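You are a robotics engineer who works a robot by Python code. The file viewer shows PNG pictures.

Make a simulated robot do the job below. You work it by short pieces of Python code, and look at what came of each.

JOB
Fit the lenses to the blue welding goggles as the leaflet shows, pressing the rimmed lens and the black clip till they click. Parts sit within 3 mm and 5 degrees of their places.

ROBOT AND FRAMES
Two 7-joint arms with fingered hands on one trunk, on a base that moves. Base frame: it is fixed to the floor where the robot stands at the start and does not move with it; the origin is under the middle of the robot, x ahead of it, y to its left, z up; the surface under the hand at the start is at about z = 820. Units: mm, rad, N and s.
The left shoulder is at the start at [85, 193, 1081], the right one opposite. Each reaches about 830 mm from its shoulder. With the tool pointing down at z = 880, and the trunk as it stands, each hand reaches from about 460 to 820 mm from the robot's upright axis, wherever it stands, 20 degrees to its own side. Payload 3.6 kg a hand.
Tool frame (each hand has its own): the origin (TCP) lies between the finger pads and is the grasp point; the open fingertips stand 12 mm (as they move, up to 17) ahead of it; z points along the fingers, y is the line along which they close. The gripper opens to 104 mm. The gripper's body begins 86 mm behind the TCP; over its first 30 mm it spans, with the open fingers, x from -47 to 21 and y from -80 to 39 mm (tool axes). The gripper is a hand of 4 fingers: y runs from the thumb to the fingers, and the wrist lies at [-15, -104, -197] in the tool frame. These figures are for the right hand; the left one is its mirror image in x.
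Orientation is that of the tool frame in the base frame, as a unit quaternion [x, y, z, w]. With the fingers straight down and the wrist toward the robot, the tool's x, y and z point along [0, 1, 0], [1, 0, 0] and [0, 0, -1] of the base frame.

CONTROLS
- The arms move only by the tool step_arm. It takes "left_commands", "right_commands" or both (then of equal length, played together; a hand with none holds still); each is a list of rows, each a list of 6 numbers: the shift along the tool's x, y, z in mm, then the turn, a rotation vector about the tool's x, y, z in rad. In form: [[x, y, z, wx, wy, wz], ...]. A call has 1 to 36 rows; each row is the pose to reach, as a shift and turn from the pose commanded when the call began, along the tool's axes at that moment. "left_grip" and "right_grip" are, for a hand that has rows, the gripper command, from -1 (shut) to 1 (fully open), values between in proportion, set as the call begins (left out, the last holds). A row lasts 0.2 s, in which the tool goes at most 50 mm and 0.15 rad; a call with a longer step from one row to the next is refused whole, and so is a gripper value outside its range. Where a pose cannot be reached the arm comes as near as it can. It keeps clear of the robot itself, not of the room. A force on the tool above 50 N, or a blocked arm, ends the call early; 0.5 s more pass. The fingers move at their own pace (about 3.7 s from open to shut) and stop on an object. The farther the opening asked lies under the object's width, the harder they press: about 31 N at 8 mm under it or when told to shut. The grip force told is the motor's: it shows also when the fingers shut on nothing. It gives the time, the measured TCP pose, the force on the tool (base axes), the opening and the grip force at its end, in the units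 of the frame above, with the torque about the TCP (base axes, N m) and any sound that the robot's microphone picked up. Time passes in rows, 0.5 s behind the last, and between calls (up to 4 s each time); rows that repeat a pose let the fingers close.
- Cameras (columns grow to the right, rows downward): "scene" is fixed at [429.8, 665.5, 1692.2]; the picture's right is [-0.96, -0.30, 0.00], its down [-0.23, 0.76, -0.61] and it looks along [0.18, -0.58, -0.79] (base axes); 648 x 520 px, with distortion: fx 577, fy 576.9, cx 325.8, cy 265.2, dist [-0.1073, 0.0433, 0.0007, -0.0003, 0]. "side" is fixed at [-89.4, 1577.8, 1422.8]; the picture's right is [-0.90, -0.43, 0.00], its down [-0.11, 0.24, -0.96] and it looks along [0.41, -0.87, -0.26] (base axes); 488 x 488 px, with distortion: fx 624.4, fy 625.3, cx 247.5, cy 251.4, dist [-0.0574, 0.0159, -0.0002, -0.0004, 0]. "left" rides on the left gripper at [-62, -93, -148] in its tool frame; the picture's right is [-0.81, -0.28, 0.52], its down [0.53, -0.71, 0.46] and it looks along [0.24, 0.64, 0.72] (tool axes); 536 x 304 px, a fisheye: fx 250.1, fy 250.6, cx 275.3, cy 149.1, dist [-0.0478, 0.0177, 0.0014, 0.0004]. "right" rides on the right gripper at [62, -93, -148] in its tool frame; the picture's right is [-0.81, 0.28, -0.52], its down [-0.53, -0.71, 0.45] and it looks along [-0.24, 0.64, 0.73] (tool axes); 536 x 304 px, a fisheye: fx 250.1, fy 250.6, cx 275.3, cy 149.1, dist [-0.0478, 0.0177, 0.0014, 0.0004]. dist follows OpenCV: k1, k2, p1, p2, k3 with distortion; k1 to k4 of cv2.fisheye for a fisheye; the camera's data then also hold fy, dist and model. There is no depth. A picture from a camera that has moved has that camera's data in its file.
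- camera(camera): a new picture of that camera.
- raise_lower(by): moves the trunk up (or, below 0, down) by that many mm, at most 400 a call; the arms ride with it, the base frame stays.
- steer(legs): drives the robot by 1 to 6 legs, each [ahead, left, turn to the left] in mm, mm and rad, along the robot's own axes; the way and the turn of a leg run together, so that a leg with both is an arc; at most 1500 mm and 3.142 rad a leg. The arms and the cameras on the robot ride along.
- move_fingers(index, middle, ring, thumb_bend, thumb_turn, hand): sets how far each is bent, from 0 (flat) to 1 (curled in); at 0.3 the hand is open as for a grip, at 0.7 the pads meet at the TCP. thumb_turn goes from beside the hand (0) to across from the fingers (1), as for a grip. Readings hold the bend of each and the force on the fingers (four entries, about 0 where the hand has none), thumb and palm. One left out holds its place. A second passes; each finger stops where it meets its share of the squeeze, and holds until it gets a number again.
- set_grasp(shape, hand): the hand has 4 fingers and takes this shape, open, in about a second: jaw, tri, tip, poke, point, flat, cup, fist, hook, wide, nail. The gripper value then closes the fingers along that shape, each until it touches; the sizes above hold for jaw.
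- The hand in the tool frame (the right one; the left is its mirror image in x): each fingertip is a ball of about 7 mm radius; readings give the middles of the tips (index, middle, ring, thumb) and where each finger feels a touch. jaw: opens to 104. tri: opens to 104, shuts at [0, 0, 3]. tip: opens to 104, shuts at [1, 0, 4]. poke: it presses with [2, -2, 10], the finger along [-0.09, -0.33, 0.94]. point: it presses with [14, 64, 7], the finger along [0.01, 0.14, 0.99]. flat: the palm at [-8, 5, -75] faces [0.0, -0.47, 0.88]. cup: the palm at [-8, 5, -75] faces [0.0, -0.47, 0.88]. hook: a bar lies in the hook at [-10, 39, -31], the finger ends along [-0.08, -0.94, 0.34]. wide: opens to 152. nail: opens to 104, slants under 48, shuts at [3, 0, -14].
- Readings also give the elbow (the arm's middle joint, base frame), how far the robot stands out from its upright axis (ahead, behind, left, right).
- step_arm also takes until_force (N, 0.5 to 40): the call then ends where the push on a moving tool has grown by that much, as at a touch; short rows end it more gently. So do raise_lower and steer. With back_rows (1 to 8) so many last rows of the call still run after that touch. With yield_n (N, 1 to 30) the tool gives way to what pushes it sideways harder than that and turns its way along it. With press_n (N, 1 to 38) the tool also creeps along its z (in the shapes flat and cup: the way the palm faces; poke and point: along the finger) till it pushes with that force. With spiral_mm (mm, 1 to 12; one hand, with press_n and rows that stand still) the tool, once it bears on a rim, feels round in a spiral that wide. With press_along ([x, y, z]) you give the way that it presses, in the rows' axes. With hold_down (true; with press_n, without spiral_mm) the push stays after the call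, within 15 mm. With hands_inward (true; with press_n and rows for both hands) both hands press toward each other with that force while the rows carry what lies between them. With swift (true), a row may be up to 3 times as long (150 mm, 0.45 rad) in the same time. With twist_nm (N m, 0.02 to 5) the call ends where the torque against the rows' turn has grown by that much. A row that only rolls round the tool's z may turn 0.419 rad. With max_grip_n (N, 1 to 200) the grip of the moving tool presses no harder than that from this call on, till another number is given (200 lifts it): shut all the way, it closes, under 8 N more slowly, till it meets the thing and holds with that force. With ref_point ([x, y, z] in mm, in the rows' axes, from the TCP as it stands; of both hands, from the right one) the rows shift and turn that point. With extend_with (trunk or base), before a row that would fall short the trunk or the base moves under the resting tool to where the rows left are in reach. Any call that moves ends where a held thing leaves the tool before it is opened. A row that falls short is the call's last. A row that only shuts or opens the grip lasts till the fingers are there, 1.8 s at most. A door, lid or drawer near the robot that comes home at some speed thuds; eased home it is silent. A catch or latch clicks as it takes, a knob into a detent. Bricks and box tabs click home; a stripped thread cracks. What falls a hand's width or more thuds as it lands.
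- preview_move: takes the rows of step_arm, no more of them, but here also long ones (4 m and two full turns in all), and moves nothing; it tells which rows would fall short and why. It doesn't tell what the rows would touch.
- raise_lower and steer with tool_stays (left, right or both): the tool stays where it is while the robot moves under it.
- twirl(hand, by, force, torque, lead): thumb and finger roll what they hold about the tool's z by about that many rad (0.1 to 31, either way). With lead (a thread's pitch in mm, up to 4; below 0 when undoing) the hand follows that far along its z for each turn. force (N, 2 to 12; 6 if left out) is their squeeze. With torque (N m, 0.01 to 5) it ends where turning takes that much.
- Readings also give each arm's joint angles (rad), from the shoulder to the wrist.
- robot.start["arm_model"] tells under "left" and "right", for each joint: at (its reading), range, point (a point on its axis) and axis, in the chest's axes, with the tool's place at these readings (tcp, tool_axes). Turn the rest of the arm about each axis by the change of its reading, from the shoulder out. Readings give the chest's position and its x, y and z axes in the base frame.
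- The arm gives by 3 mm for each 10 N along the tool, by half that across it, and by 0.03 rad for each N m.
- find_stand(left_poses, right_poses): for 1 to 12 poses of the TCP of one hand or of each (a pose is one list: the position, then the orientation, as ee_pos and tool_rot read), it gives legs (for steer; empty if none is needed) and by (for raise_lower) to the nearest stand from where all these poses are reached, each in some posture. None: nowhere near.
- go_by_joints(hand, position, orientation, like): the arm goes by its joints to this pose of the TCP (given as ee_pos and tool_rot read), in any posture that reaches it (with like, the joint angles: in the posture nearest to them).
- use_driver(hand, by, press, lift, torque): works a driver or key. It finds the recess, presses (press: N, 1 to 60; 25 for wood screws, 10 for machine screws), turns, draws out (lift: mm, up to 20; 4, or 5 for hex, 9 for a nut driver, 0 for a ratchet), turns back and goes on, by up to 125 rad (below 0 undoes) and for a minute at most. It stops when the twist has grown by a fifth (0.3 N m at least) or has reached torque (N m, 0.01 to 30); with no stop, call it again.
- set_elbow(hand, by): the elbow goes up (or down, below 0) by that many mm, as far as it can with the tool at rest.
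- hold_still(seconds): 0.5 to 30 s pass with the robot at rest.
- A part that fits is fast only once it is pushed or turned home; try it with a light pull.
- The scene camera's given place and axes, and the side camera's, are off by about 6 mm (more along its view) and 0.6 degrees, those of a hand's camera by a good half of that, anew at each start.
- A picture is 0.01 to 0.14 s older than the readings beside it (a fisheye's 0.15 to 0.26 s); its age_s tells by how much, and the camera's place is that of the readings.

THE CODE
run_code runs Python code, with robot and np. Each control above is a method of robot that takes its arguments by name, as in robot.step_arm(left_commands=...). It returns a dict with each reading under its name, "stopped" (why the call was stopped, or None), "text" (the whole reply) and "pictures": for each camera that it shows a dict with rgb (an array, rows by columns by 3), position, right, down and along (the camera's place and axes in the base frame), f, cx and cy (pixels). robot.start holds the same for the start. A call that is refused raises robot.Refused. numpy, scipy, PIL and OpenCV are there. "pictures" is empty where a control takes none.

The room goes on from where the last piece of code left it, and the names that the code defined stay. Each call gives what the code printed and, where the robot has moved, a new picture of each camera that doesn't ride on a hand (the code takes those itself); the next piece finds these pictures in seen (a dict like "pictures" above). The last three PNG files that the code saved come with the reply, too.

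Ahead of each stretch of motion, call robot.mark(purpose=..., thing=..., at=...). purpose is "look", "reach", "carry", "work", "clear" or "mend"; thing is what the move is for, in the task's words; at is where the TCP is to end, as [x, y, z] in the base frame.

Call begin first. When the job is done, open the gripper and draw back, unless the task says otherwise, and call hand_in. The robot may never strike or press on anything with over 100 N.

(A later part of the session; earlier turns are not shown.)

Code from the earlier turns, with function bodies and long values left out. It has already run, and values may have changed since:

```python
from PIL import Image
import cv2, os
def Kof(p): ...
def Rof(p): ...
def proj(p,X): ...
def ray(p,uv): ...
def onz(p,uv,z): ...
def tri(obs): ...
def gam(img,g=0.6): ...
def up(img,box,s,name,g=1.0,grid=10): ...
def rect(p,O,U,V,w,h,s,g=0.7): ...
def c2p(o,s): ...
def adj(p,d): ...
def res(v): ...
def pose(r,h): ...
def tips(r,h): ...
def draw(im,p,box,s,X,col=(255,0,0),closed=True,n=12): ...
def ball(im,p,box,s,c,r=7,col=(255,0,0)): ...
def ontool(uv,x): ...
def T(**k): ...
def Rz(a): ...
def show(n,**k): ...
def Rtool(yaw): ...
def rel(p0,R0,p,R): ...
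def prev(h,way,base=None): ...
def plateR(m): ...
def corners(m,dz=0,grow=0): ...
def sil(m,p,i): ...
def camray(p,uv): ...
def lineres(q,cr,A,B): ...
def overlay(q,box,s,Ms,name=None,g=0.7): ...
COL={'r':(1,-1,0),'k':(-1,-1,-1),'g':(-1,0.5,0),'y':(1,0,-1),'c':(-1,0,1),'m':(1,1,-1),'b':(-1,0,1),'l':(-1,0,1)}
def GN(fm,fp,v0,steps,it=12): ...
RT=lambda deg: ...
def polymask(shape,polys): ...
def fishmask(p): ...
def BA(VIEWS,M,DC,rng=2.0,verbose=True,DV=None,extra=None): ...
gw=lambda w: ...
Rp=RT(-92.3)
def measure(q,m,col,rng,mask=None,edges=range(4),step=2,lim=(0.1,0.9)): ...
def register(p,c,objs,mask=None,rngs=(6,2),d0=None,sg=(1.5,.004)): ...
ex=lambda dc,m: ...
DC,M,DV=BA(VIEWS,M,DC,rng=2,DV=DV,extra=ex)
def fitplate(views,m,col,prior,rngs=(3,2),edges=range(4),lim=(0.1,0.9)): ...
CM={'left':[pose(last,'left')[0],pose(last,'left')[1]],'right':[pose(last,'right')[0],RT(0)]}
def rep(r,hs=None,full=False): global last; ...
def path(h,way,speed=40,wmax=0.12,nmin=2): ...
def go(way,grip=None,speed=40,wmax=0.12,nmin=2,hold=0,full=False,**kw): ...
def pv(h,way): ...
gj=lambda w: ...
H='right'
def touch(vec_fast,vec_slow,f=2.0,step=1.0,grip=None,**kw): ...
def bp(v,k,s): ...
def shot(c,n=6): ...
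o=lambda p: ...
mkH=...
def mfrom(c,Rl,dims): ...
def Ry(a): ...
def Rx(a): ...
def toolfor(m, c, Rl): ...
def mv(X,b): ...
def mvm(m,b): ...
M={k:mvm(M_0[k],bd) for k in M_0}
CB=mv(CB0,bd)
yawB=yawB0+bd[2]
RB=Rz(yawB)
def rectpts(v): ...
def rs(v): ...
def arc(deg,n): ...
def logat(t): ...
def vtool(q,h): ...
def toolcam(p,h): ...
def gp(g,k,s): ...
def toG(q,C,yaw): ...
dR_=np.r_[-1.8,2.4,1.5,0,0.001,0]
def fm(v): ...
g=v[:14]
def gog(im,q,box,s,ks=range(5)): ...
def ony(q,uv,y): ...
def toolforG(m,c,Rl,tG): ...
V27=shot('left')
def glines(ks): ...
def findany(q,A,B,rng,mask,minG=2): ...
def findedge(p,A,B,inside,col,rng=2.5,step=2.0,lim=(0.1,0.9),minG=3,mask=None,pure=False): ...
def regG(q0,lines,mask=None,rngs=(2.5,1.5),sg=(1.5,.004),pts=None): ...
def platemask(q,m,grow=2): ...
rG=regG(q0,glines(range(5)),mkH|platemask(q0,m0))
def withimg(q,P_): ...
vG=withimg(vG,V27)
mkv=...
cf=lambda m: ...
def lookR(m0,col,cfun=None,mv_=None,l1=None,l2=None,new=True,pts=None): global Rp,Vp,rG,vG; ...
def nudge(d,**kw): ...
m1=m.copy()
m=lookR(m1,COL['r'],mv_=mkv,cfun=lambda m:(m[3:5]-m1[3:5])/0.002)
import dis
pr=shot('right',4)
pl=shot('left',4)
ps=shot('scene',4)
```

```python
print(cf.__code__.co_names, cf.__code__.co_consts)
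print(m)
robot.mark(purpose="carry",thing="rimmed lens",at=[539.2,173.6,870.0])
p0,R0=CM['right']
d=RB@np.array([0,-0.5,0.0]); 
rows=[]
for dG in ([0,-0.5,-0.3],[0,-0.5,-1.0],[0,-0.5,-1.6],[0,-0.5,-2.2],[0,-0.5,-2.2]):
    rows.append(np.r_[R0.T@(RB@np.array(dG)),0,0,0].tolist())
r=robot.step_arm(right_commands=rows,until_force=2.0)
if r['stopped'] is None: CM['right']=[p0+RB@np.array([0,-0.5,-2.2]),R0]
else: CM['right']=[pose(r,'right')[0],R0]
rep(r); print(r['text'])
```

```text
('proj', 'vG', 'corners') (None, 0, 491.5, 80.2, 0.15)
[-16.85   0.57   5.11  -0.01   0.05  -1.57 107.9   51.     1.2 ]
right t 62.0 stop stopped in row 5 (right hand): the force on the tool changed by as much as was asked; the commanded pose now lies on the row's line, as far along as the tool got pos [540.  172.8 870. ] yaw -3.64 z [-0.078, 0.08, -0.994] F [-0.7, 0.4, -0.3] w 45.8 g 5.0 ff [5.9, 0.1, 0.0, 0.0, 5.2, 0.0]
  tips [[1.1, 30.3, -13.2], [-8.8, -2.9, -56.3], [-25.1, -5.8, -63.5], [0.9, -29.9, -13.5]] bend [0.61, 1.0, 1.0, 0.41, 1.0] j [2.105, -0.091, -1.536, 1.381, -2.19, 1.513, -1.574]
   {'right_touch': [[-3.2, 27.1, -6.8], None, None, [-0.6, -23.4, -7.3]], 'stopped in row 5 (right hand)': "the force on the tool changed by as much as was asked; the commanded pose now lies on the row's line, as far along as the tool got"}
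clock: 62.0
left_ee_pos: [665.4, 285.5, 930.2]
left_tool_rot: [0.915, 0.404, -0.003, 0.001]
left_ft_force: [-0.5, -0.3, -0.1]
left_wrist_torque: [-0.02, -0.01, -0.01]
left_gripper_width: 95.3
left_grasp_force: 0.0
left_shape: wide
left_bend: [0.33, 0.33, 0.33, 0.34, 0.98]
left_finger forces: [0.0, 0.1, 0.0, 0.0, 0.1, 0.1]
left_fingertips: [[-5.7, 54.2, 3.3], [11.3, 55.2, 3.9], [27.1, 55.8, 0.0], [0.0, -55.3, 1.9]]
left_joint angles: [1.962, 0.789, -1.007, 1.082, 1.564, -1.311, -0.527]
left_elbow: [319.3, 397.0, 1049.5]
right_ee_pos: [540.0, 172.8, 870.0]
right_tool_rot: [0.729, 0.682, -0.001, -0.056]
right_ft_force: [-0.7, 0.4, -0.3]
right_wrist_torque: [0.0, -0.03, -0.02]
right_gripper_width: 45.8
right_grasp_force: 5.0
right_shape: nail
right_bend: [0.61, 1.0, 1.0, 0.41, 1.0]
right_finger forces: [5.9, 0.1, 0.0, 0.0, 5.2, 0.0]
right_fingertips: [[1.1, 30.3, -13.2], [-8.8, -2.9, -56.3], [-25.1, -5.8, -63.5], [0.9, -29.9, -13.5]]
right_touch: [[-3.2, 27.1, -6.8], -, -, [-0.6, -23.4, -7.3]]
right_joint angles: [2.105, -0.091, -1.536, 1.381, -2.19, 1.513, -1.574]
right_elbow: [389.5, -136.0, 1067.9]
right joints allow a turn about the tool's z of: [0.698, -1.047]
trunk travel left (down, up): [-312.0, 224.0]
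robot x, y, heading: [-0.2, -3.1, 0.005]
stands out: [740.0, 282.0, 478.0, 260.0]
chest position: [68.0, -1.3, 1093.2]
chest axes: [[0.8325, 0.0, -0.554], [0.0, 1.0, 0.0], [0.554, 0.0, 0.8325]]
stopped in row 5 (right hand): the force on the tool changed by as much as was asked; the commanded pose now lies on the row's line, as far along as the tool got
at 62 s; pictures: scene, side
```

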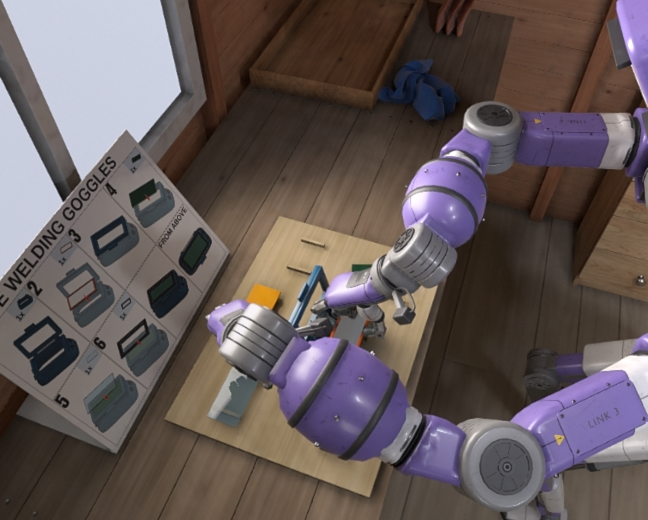

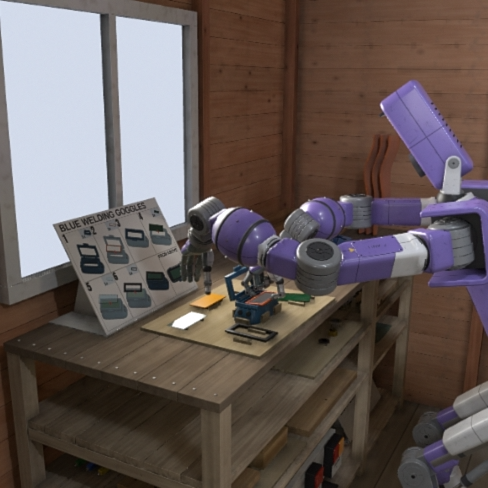

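```python
m0=m.copy(); m0[:3]+= [0.8,-1.2,-2.1]
m=lookR(m0,COL['r'],None,mv_=mkv)
print(m)
```

```text
regG [ 1.61  0.56 -1.28] [ 0.02 -0.01 -0.04] 0.21384226564294528 120
regG [ 1.54  0.54 -1.24] [ 0.02 -0.01 -0.05] 0.21321880868103357 119
regG [-1.16  0.04  0.76] [-0.02  0.    0.02] 0.19907112292484397 166
fit [-17.57   0.22   2.02] [  0.33   2.39 -89.85] sd [0.04 0.04 0.13] [0.22 0.13 0.07] res 0.10083209881028823 [(1, 23), (2, 24), (3, 25), (1, 20), (2, 22), (3, 40)]
[[-42.92 -53.8    2.76]
 [  8.04 -53.66   0.63]
 [  7.77  54.24   1.27]
 [-43.19  54.1    3.4 ]] [[-53.14 -24.59 -10.92]
 [-52.87  26.37 -12.96]
 [ 54.76  26.11  -5.32]
 [ 54.49 -24.85  -3.28]]
[-17.57   0.22   2.02   0.01   0.04  -1.57 107.9   51.     1.2 ]
at 62 s; pictures: b.png, a.png
```

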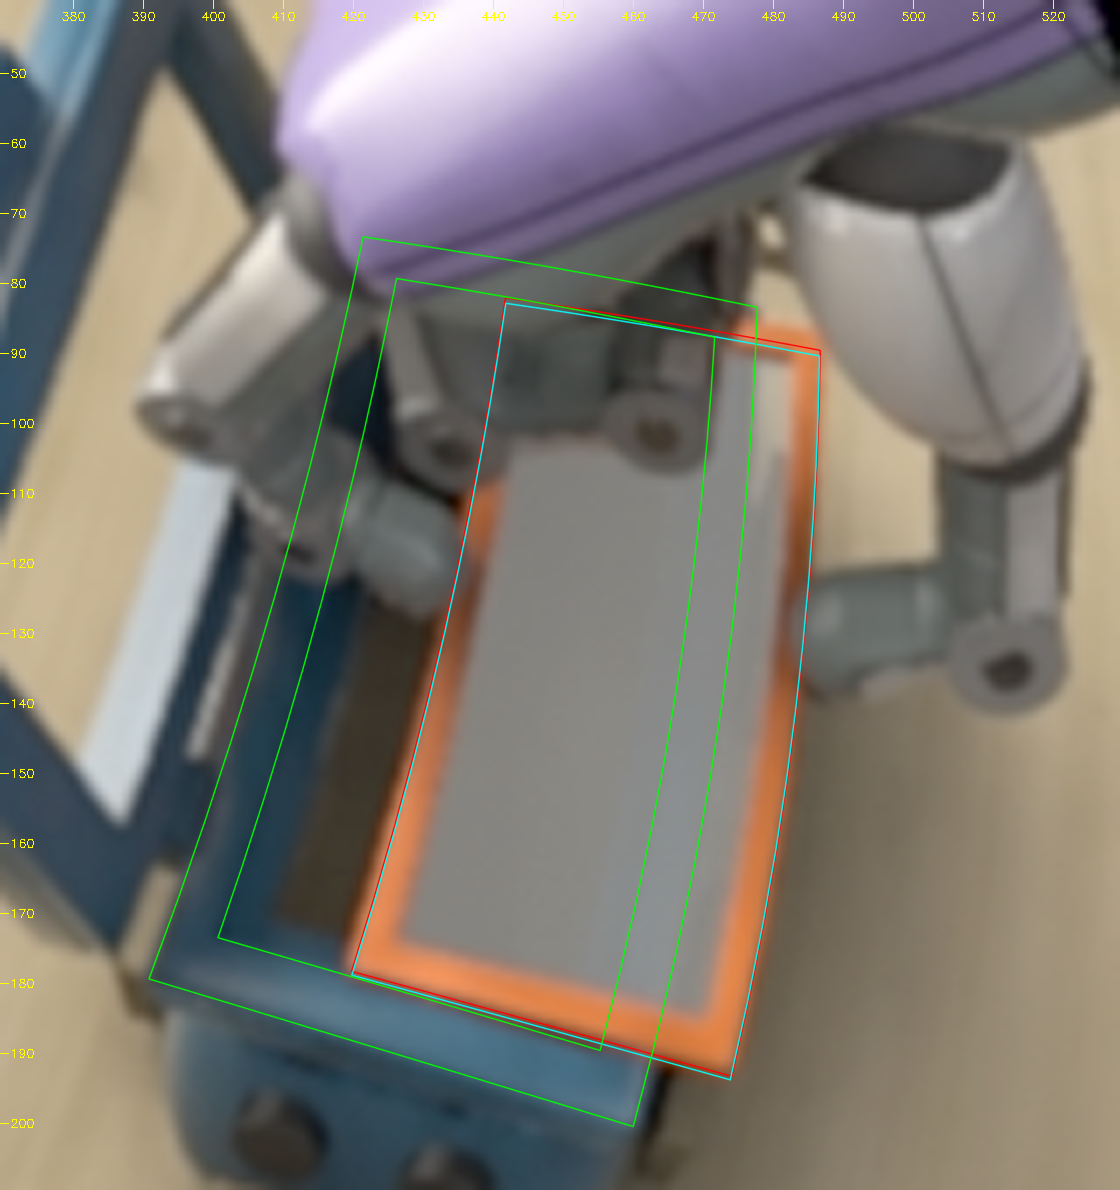

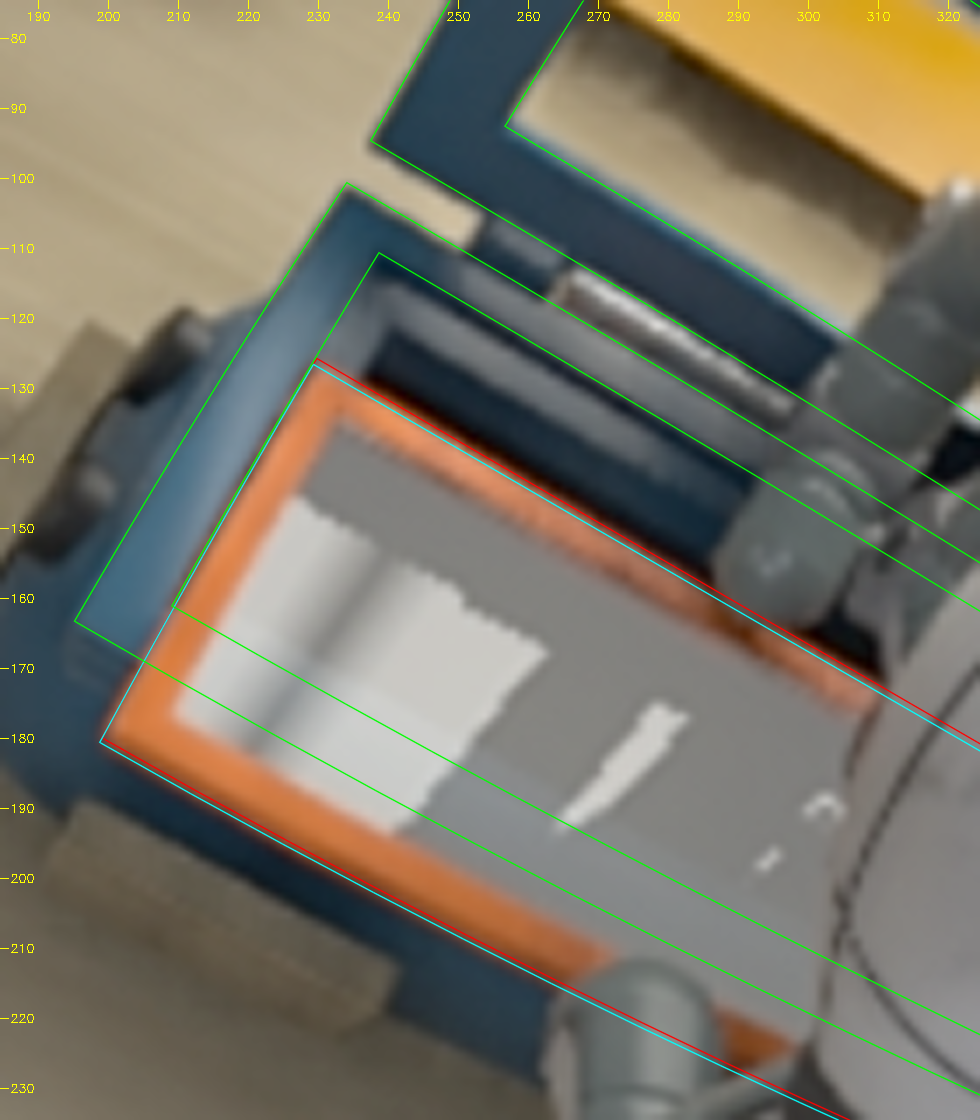

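```python
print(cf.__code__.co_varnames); dis.dis(cf)
q=Vp
up(Vp['rgb'],(460,70,500,110),24,'a.png',0.8,grid=5)
up(V27['rgb'],(460,65,500,105),24,'b.png',0.8,grid=5)
print(proj(vG,corners(m)[0]))
print(M['r'] if isinstance(M,dict) else M)
```

```text
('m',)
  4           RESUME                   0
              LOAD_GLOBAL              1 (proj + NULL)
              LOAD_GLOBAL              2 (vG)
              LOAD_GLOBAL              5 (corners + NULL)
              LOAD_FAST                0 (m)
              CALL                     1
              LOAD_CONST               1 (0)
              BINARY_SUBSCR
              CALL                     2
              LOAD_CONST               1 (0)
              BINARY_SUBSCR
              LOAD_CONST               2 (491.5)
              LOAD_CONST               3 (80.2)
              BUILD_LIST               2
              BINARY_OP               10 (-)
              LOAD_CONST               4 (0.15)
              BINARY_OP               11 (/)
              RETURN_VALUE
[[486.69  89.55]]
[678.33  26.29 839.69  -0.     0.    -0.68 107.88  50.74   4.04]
at 62 s; pictures: a.png, b.png
```

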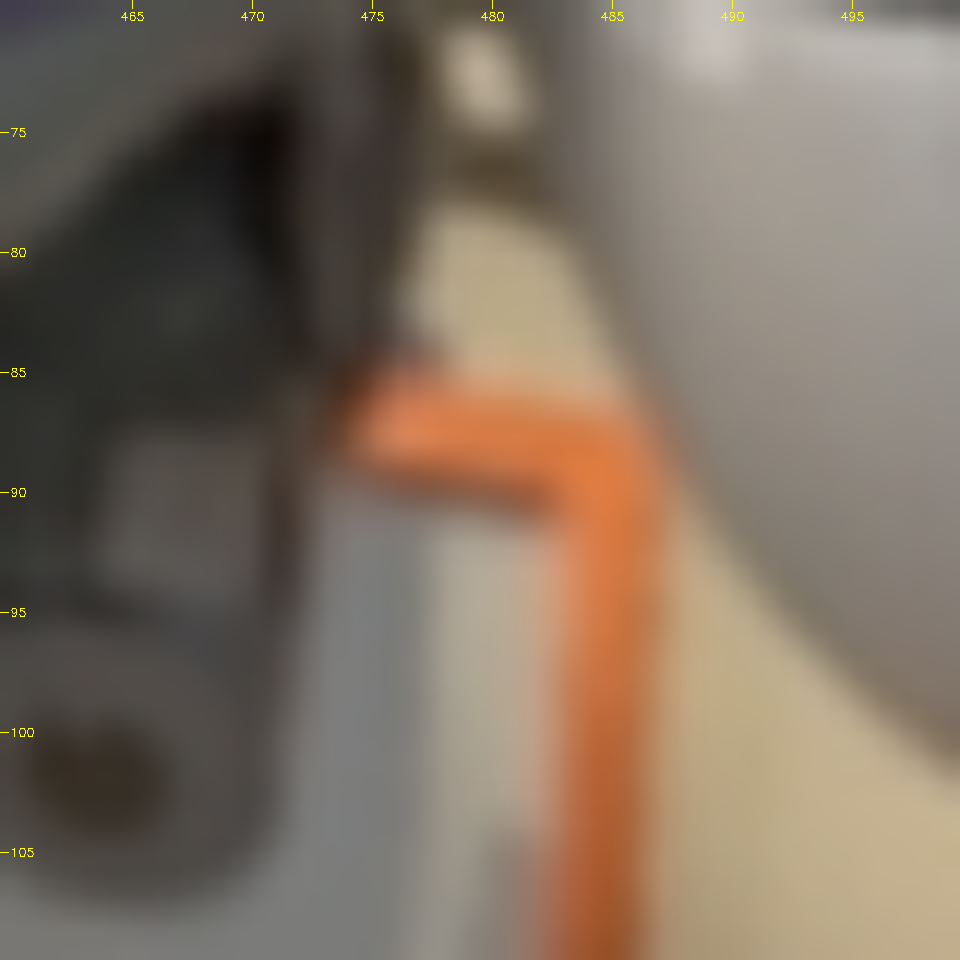

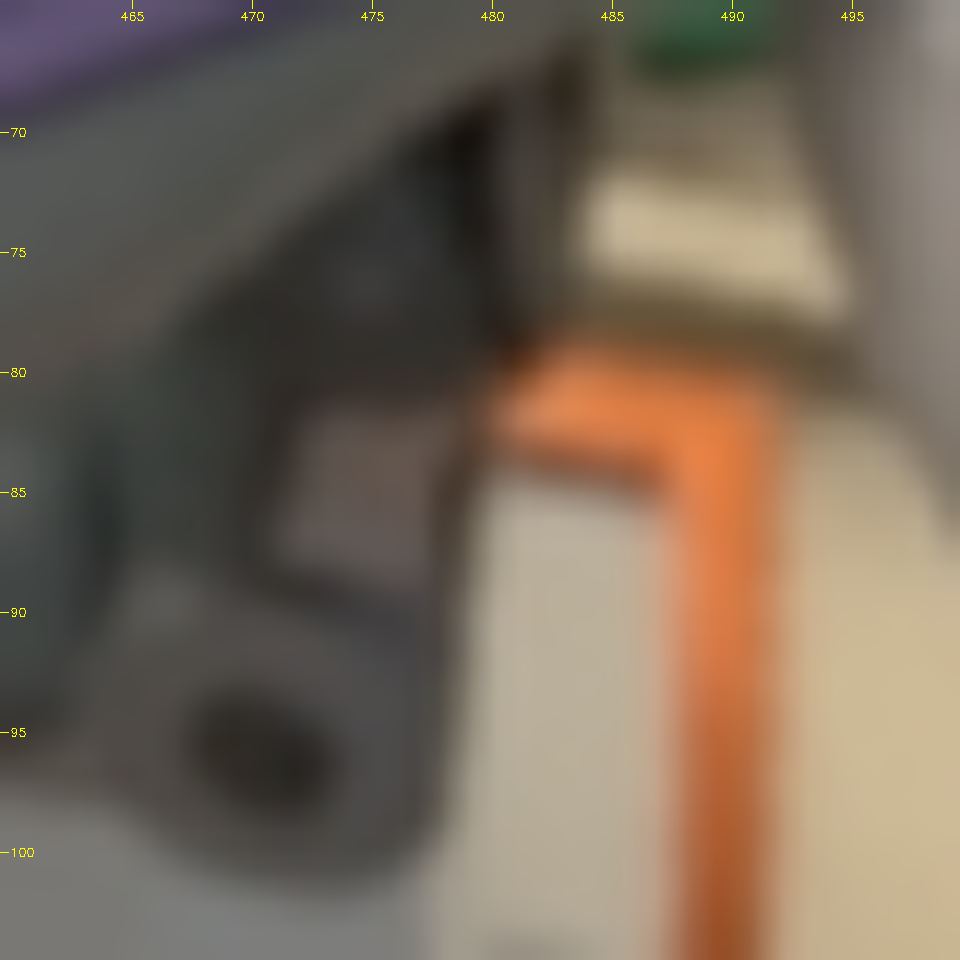

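```python
def cfn(u,v,i=0): return lambda m:(proj(vG,corners(m)[i])[0]-[u,v])/0.15
m0=m.copy(); m0[2]=3.3; m0[3]=-0.01
m=lookR(m0,COL['r'],cfn(487.0,86.7),mv_=mkv,new=False)
print(m)
```

```text
regG [ 1.61  0.56 -1.28] [ 0.02 -0.01 -0.04] 0.21384226564294528 120
regG [ 1.54  0.54 -1.24] [ 0.02 -0.01 -0.05] 0.21321880868103357 119
regG [-1.16  0.04  0.76] [-0.02  0.    0.02] 0.19907112292484397 166
fit [-17.49   0.13   3.41] [ -1.87   2.69 -89.61] sd [0.04 0.04 0.1 ] [0.15 0.17 0.06] res 0.2080766767112807 [(1, 23), (2, 24), (3, 26), (1, 20), (2, 22), (3, 40)]
[[-42.56 -53.94   6.35]
 [  8.39 -53.63   3.95]
 [  7.57  54.21   0.47]
 [-43.37  53.9    2.87]] [[-53.   -24.52 -14.52]
 [-52.59  26.44 -16.28]
 [ 54.66  25.98  -4.51]
 [ 54.25 -24.99  -2.75]]
[-17.49   0.13   3.41  -0.03   0.05  -1.56 107.9   51.     1.2 ]
at 62 s; pictures: b.png, a.png
```

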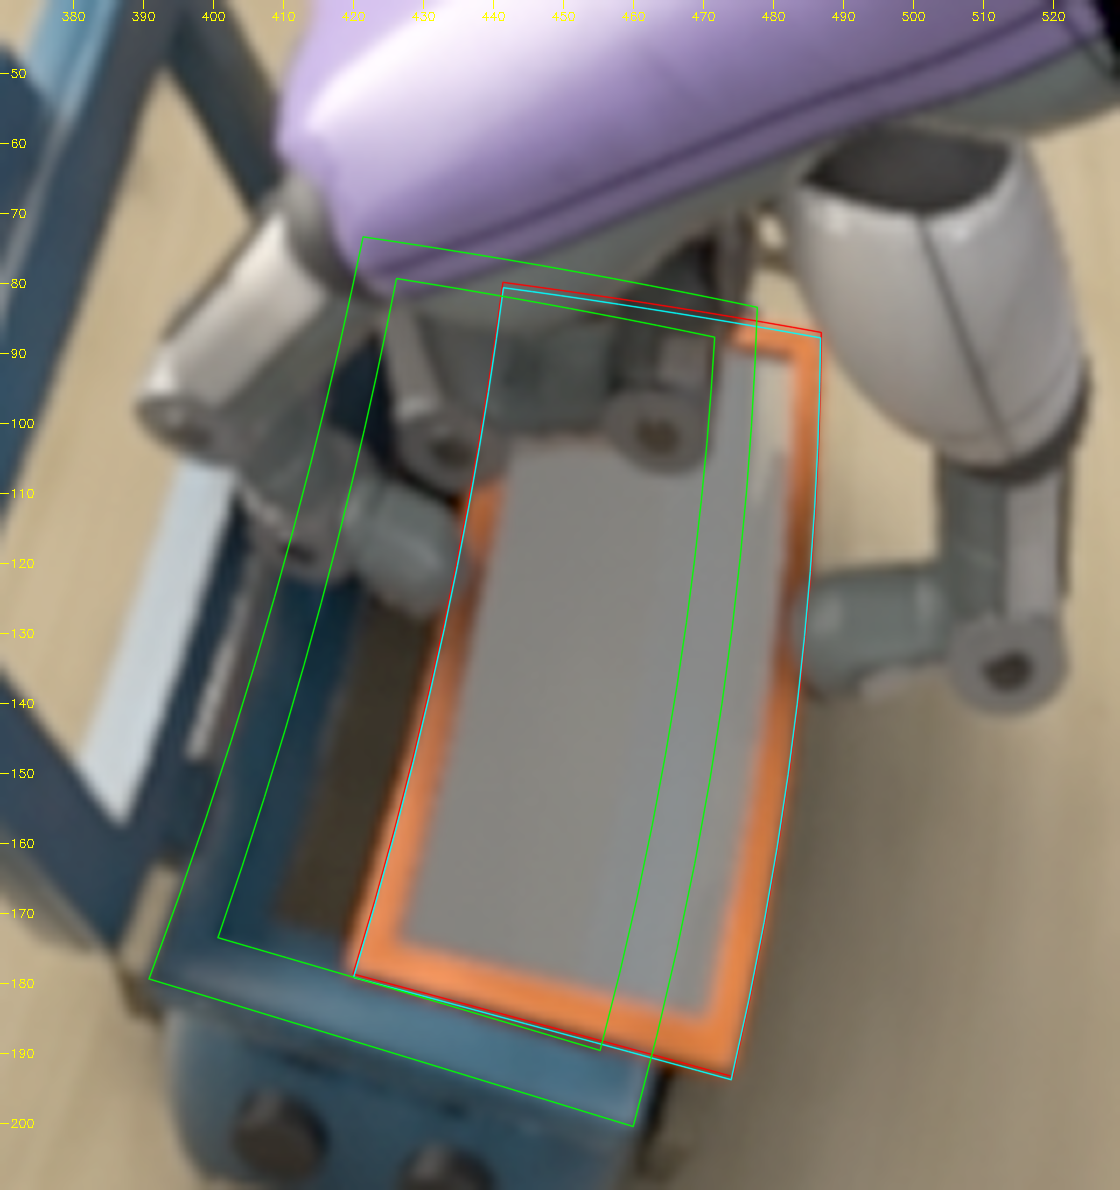

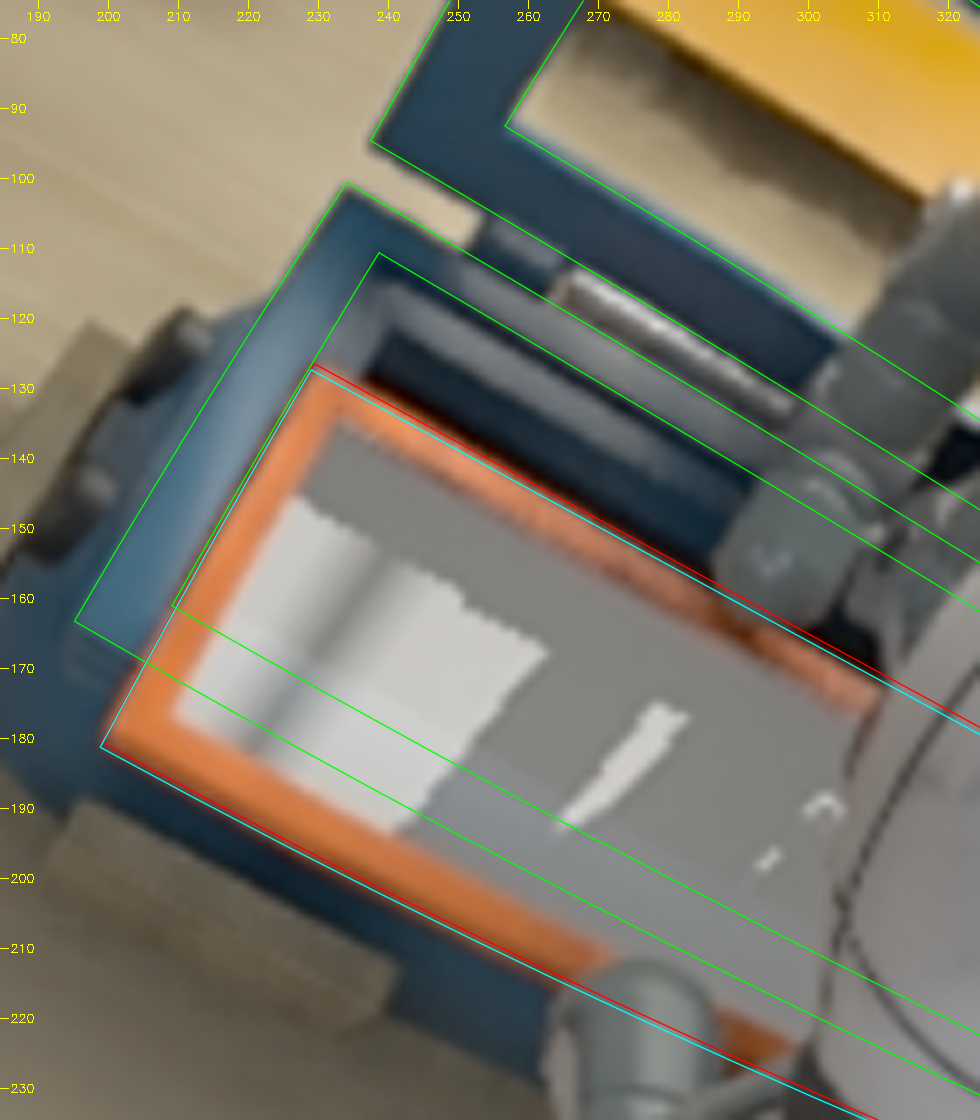

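```python
Rp2,Vp2=Rp,Vp
up(pl['rgb'],(460,70,500,110),24,'c.png',0.8,grid=5)
Rp,Vp=pr,pl
mb=np.array([-16.85,0.57,5.11,-0.01,0.05,-1.57,107.9,51.,1.2])
ma_=lookR(mb,COL['r'],None,mv_=mkv,new=False)
Rp,Vp=Rp2,Vp2
A_=np.hstack([cv2.resize(x['rgb'][110:235,190:320],None,fx=6,fy=6,interpolation=cv2.INTER_CUBIC) for x in (pr,Rp)])
Image.fromarray(A_).save('a.png')
A_=np.hstack([cv2.resize(x['rgb'][70:210,385:500],None,fx=7,fy=7,interpolation=cv2.INTER_CUBIC) for x in (pl,Vp)])
Image.fromarray(A_).save('b.png')
```

```text
regG [ 2.2   1.23 -1.69] [ 0.05 -0.02 -0.09] 0.20371864420728536 120
regG [ 2.23  1.3  -1.72] [ 0.04 -0.02 -0.04] 0.17277015787142216 118
regG [-1.17 -0.04  0.74] [-0.    0.   -0.03] 0.2213290772841171 159
fit [-17.12   0.6    4.56] [  1.25   2.4  -90.17] sd [0.04 0.04 0.14] [0.27 0.14 0.07] res 0.10379664656079764 [(1, 23), (2, 25), (3, 25), (1, 19), (2, 22), (3, 40)]
[[-42.78 -53.28   4.46]
 [  8.17 -53.4    2.32]
 [  8.54  54.47   4.66]
 [-42.42  54.6    6.8 ]] [[-53.08 -25.19 -10.86]
 [-53.12  25.76 -13.  ]
 [ 54.62  26.08  -7.09]
 [ 54.66 -24.87  -4.95]]
at 62 s; pictures: c.png, a.png, b.png
```

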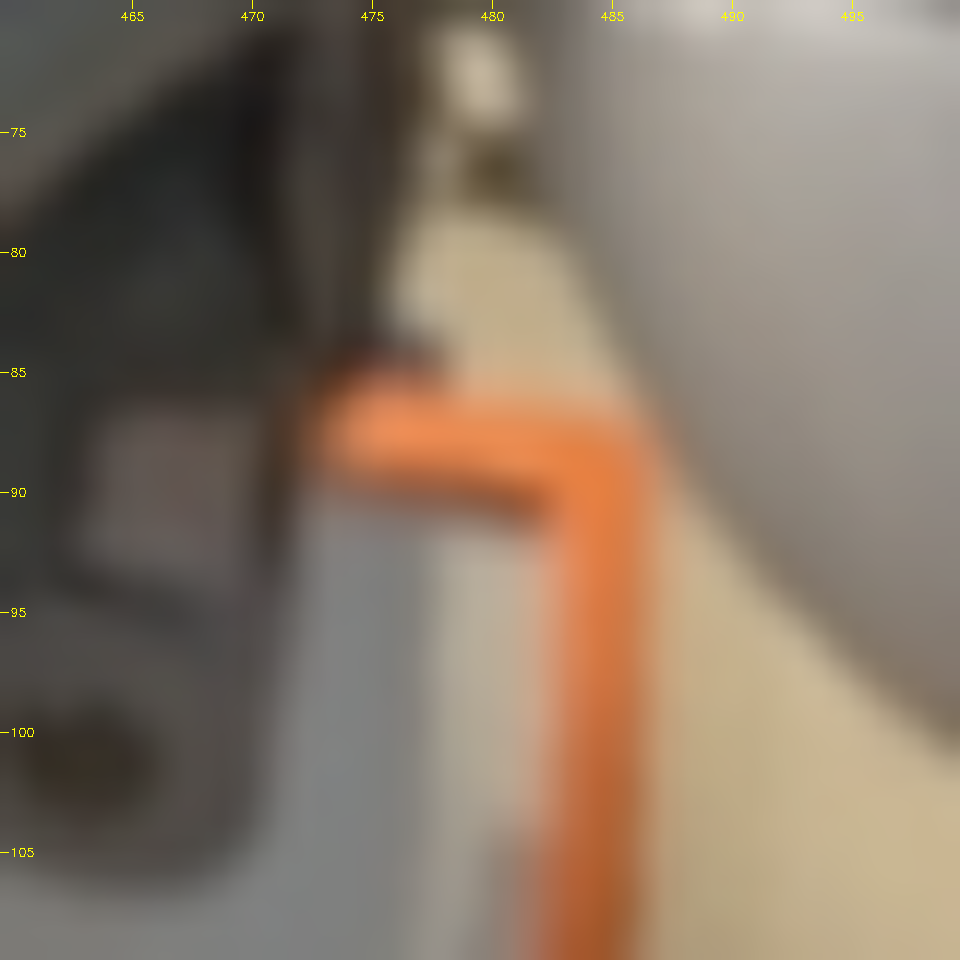

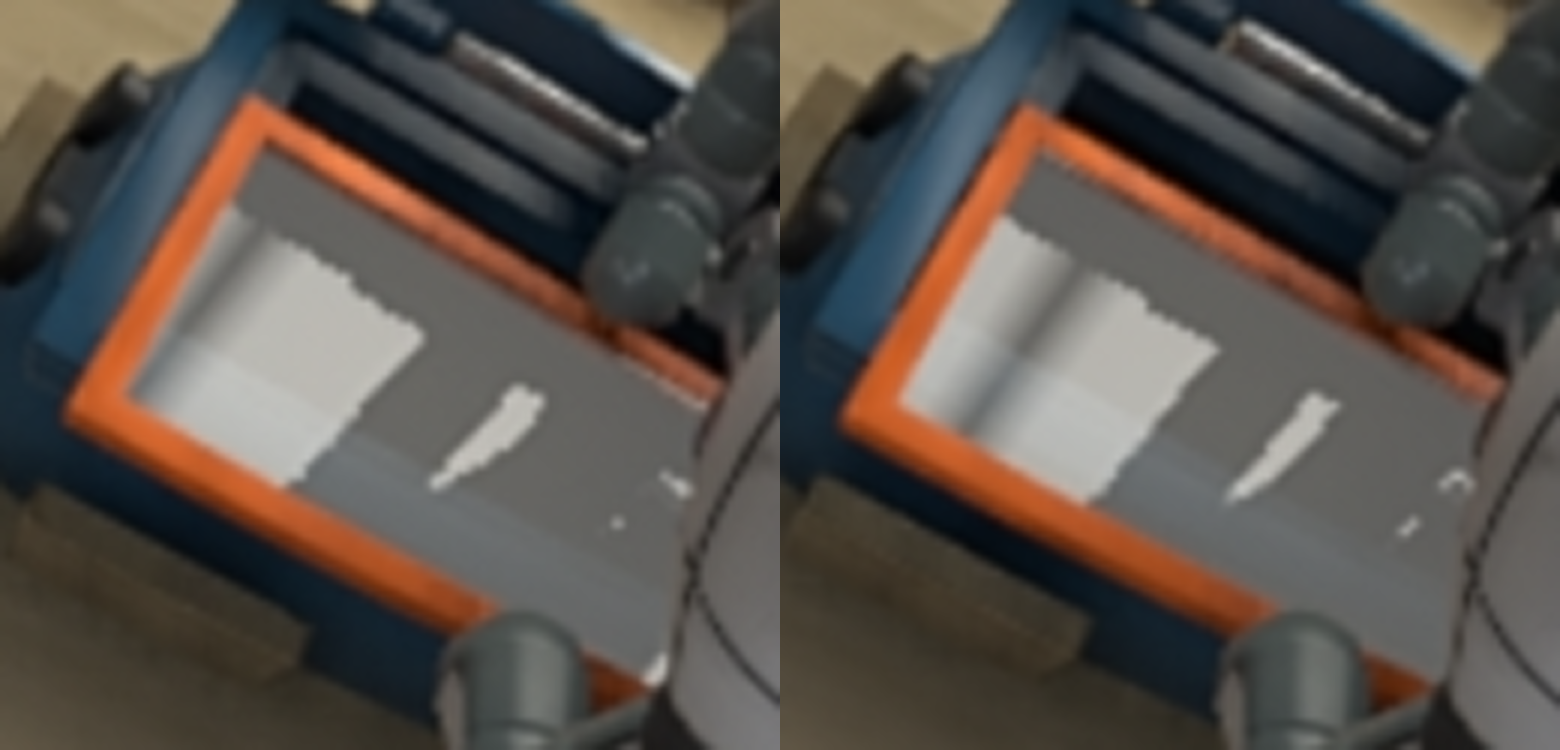

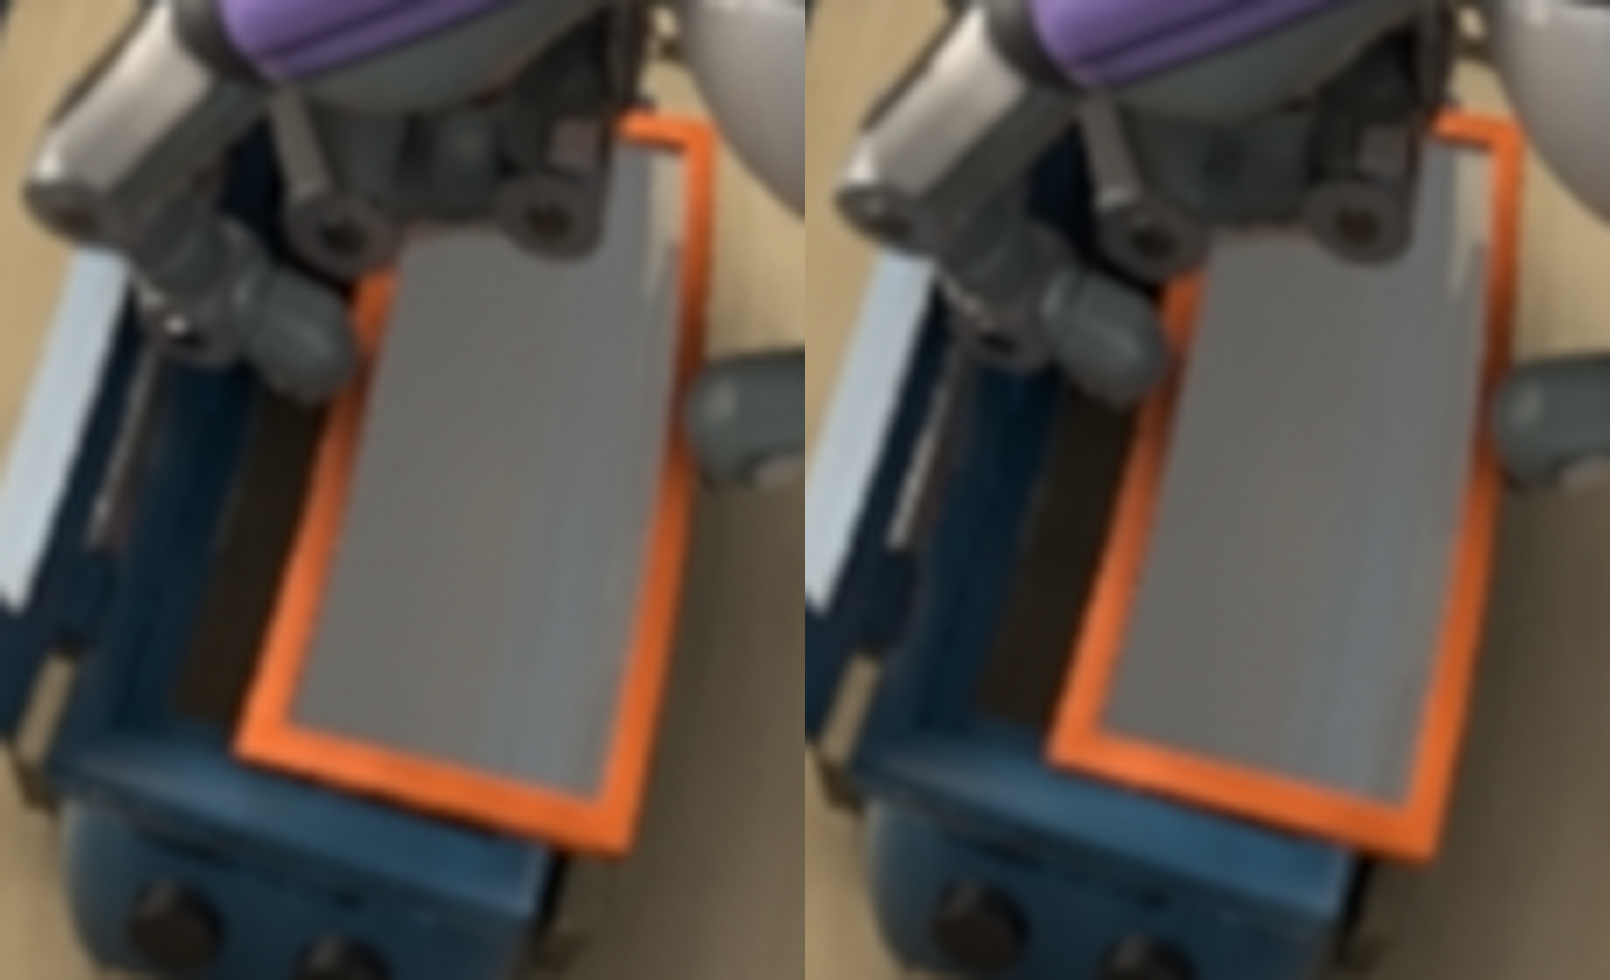

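```python
nudge([0,0.8,-0.3],hold=1)
m0=m.copy()
m=lookR(m0,COL['r'],None,mv_=mkv)
up(Vp['rgb'],(460,70,500,110),24,'c.png',0.8,grid=5)
```

```text
Traceback (most recent call last):
  File "code71", line 1, in <module>
    nudge([0,0.8,-0.3],hold=1)
    ~~~~~^^^^^^^^^^^^^^^^^^^^^
  File "code63", line 2, in nudge
    def nudge(d,**kw): return go([(CM[H][0]+RB@np.array(d,float),CM[H][1])],speed=3,hold=1,**kw)
                              ~~^^^^^^^^^^^^^^^^^^^^^^^^^^^^^^^^^^^^^^^^^^^^^^^^^^^^^^^^^^^^^^^^
TypeError: go() got multiple values for keyword argument 'hold'
at 62 s; pictures: none, as the robot has not moved
```

```python
nudge([0,0.8,-0.3])
m0=m.copy()
m=lookR(m0,COL['r'],None,mv_=mkv)
up(Vp['rgb'],(460,70,500,110),24,'c.png',0.8,grid=5)
```

```text
right t 62.6 stop None pos [540.1 173.5 870. ] yaw -3.64 z [-0.078, 0.08, -0.994] F [-0.3, -0.5, 1.9] w 44.0 g 4.7 ff [5.1, 0.1, 0.0, 0.0, 4.9, 0.1]
  tips [[0.6, 29.5, -14.4], [-8.8, -2.9, -56.3], [-25.4, -4.8, -63.8], [0.9, -29.9, -13.5]] bend [0.61, 1.0, 1.0, 0.4, 1.0] j [2.105, -0.093, -1.536, 1.377, -2.19, 1.511, -1.574]
   {'right_touch': [[-2.9, 26.2, -8.3], None, None, [-0.8, -24.9, -7.8]]}
regG [ 1.87  0.06 -2.03] [ 0.01 -0.01 -0.  ] 0.1897333791668649 118
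regG [ 1.89  0.06 -2.04] [ 0.01 -0.01  0.01] 0.19791421949157573 119
regG [-1.3   0.03  0.82] [-0.02  0.    0.02] 0.18062469005525794 165
fit [-17.56   0.48   2.11] [  0.38   2.65 -89.81] sd [0.04 0.03 0.13] [0.22 0.13 0.07] res 0.09920748751542782 [(1, 23), (2, 24), (3, 25), (1, 20), (2, 22), (3, 40)]
[[-42.86 -53.56   2.93]
 [  8.08 -53.38   0.57]
 [  7.74  54.52   1.3 ]
 [-43.21  54.34   3.66]] [[-53.27 -24.57 -11.2 ]
 [-52.93  26.4  -13.03]
 [ 54.7   25.96  -5.51]
 [ 54.37 -25.01  -3.68]]
at 63 s; pictures: scene, side, b.png, a.png, c.png
```

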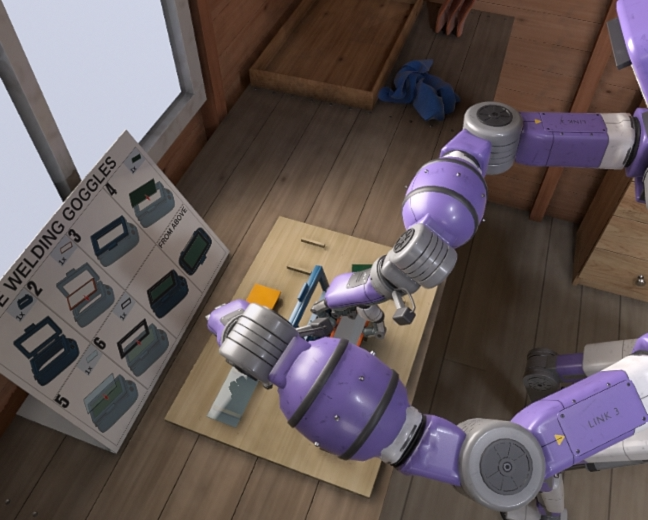

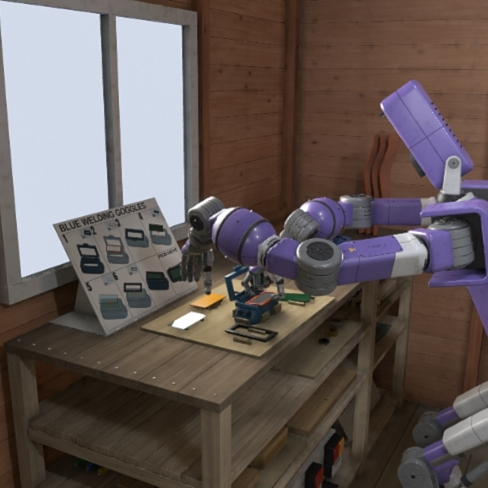

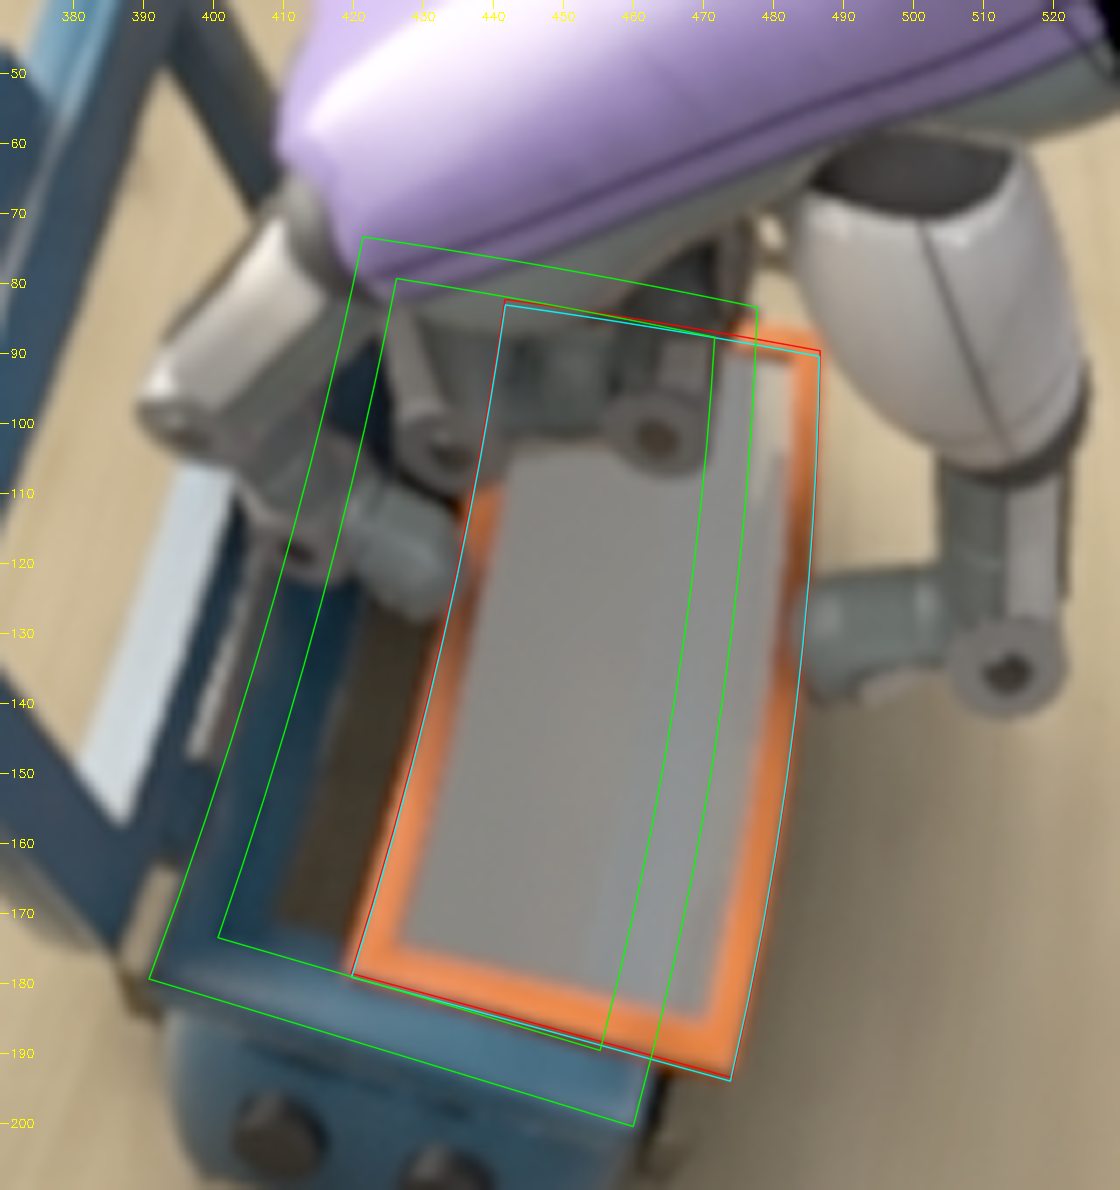

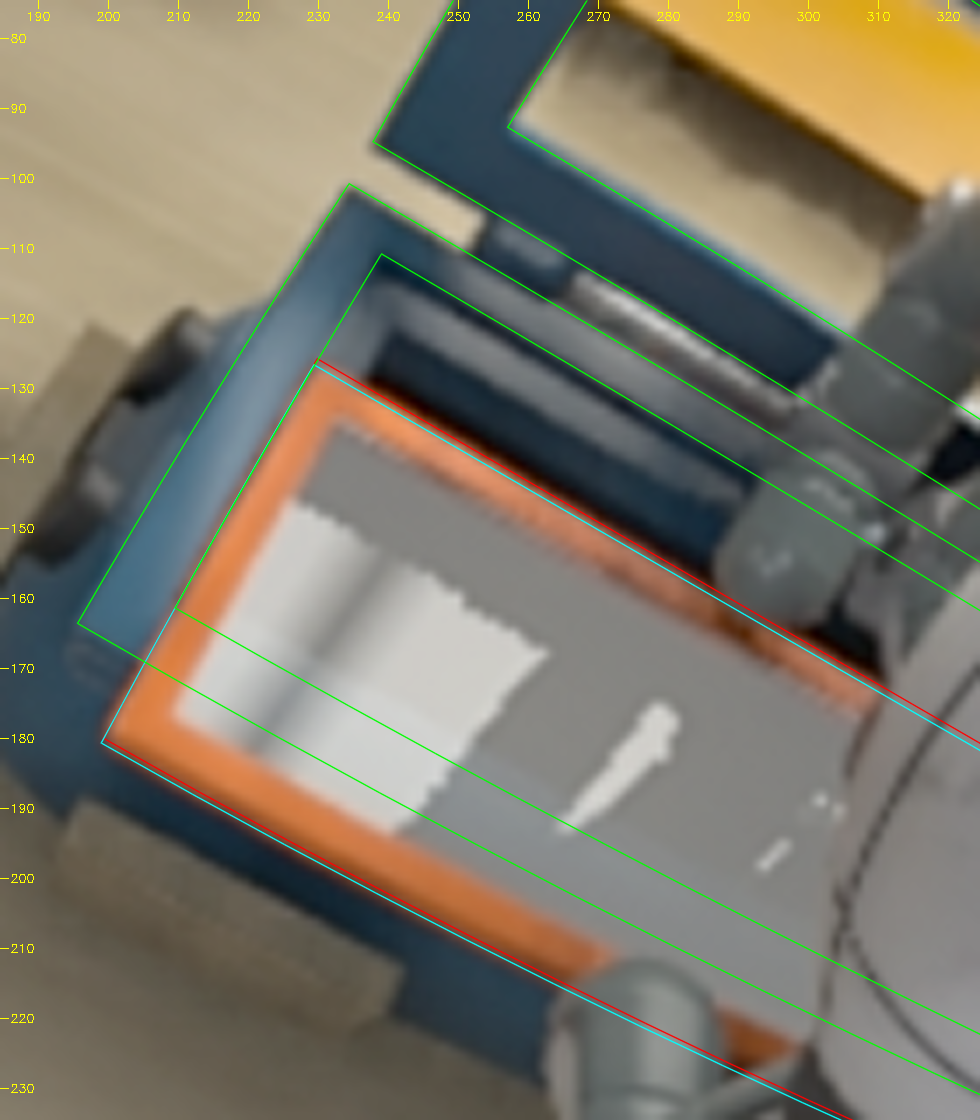

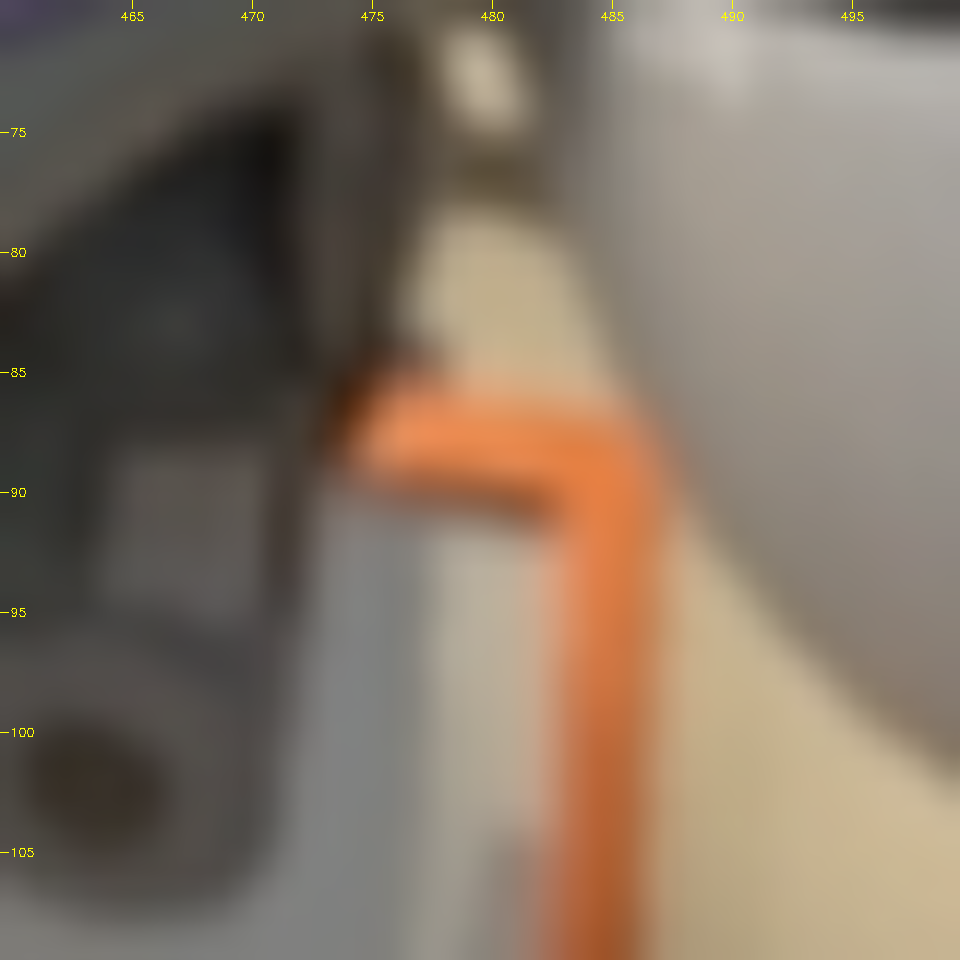

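```python
Rp3=shot('right',12); Vp3=shot('left',12)
def gm(a,g): return (255*(a/255.)**g).astype(np.uint8)
A_=np.hstack([cv2.resize(gm(x['rgb'][100:190,190:255],0.7),None,fx=12,fy=12,interpolation=cv2.INTER_CUBIC) for x in (Rp2,Rp3)])
Image.fromarray(A_).save('a.png')
A_=np.vstack([cv2.resize(gm(x['rgb'][160:205,385:485],0.7),None,fx=12,fy=12,interpolation=cv2.INTER_CUBIC) for x in (Vp2,Vp3)])
Image.fromarray(A_).save('b.png')
D_=shot('side',12)
up(D_['rgb'],(220,255,300,335),13,'c.png',0.8)
print(g, gp(g))
```

```text
Traceback (most recent call last):
  File "code73", line 9, in <module>
    print(g, gp(g))
             ~~^^^
TypeError: gp() missing 2 required positional arguments: 'k' and 's'
at 63 s; pictures: a.png, b.png, c.png
```

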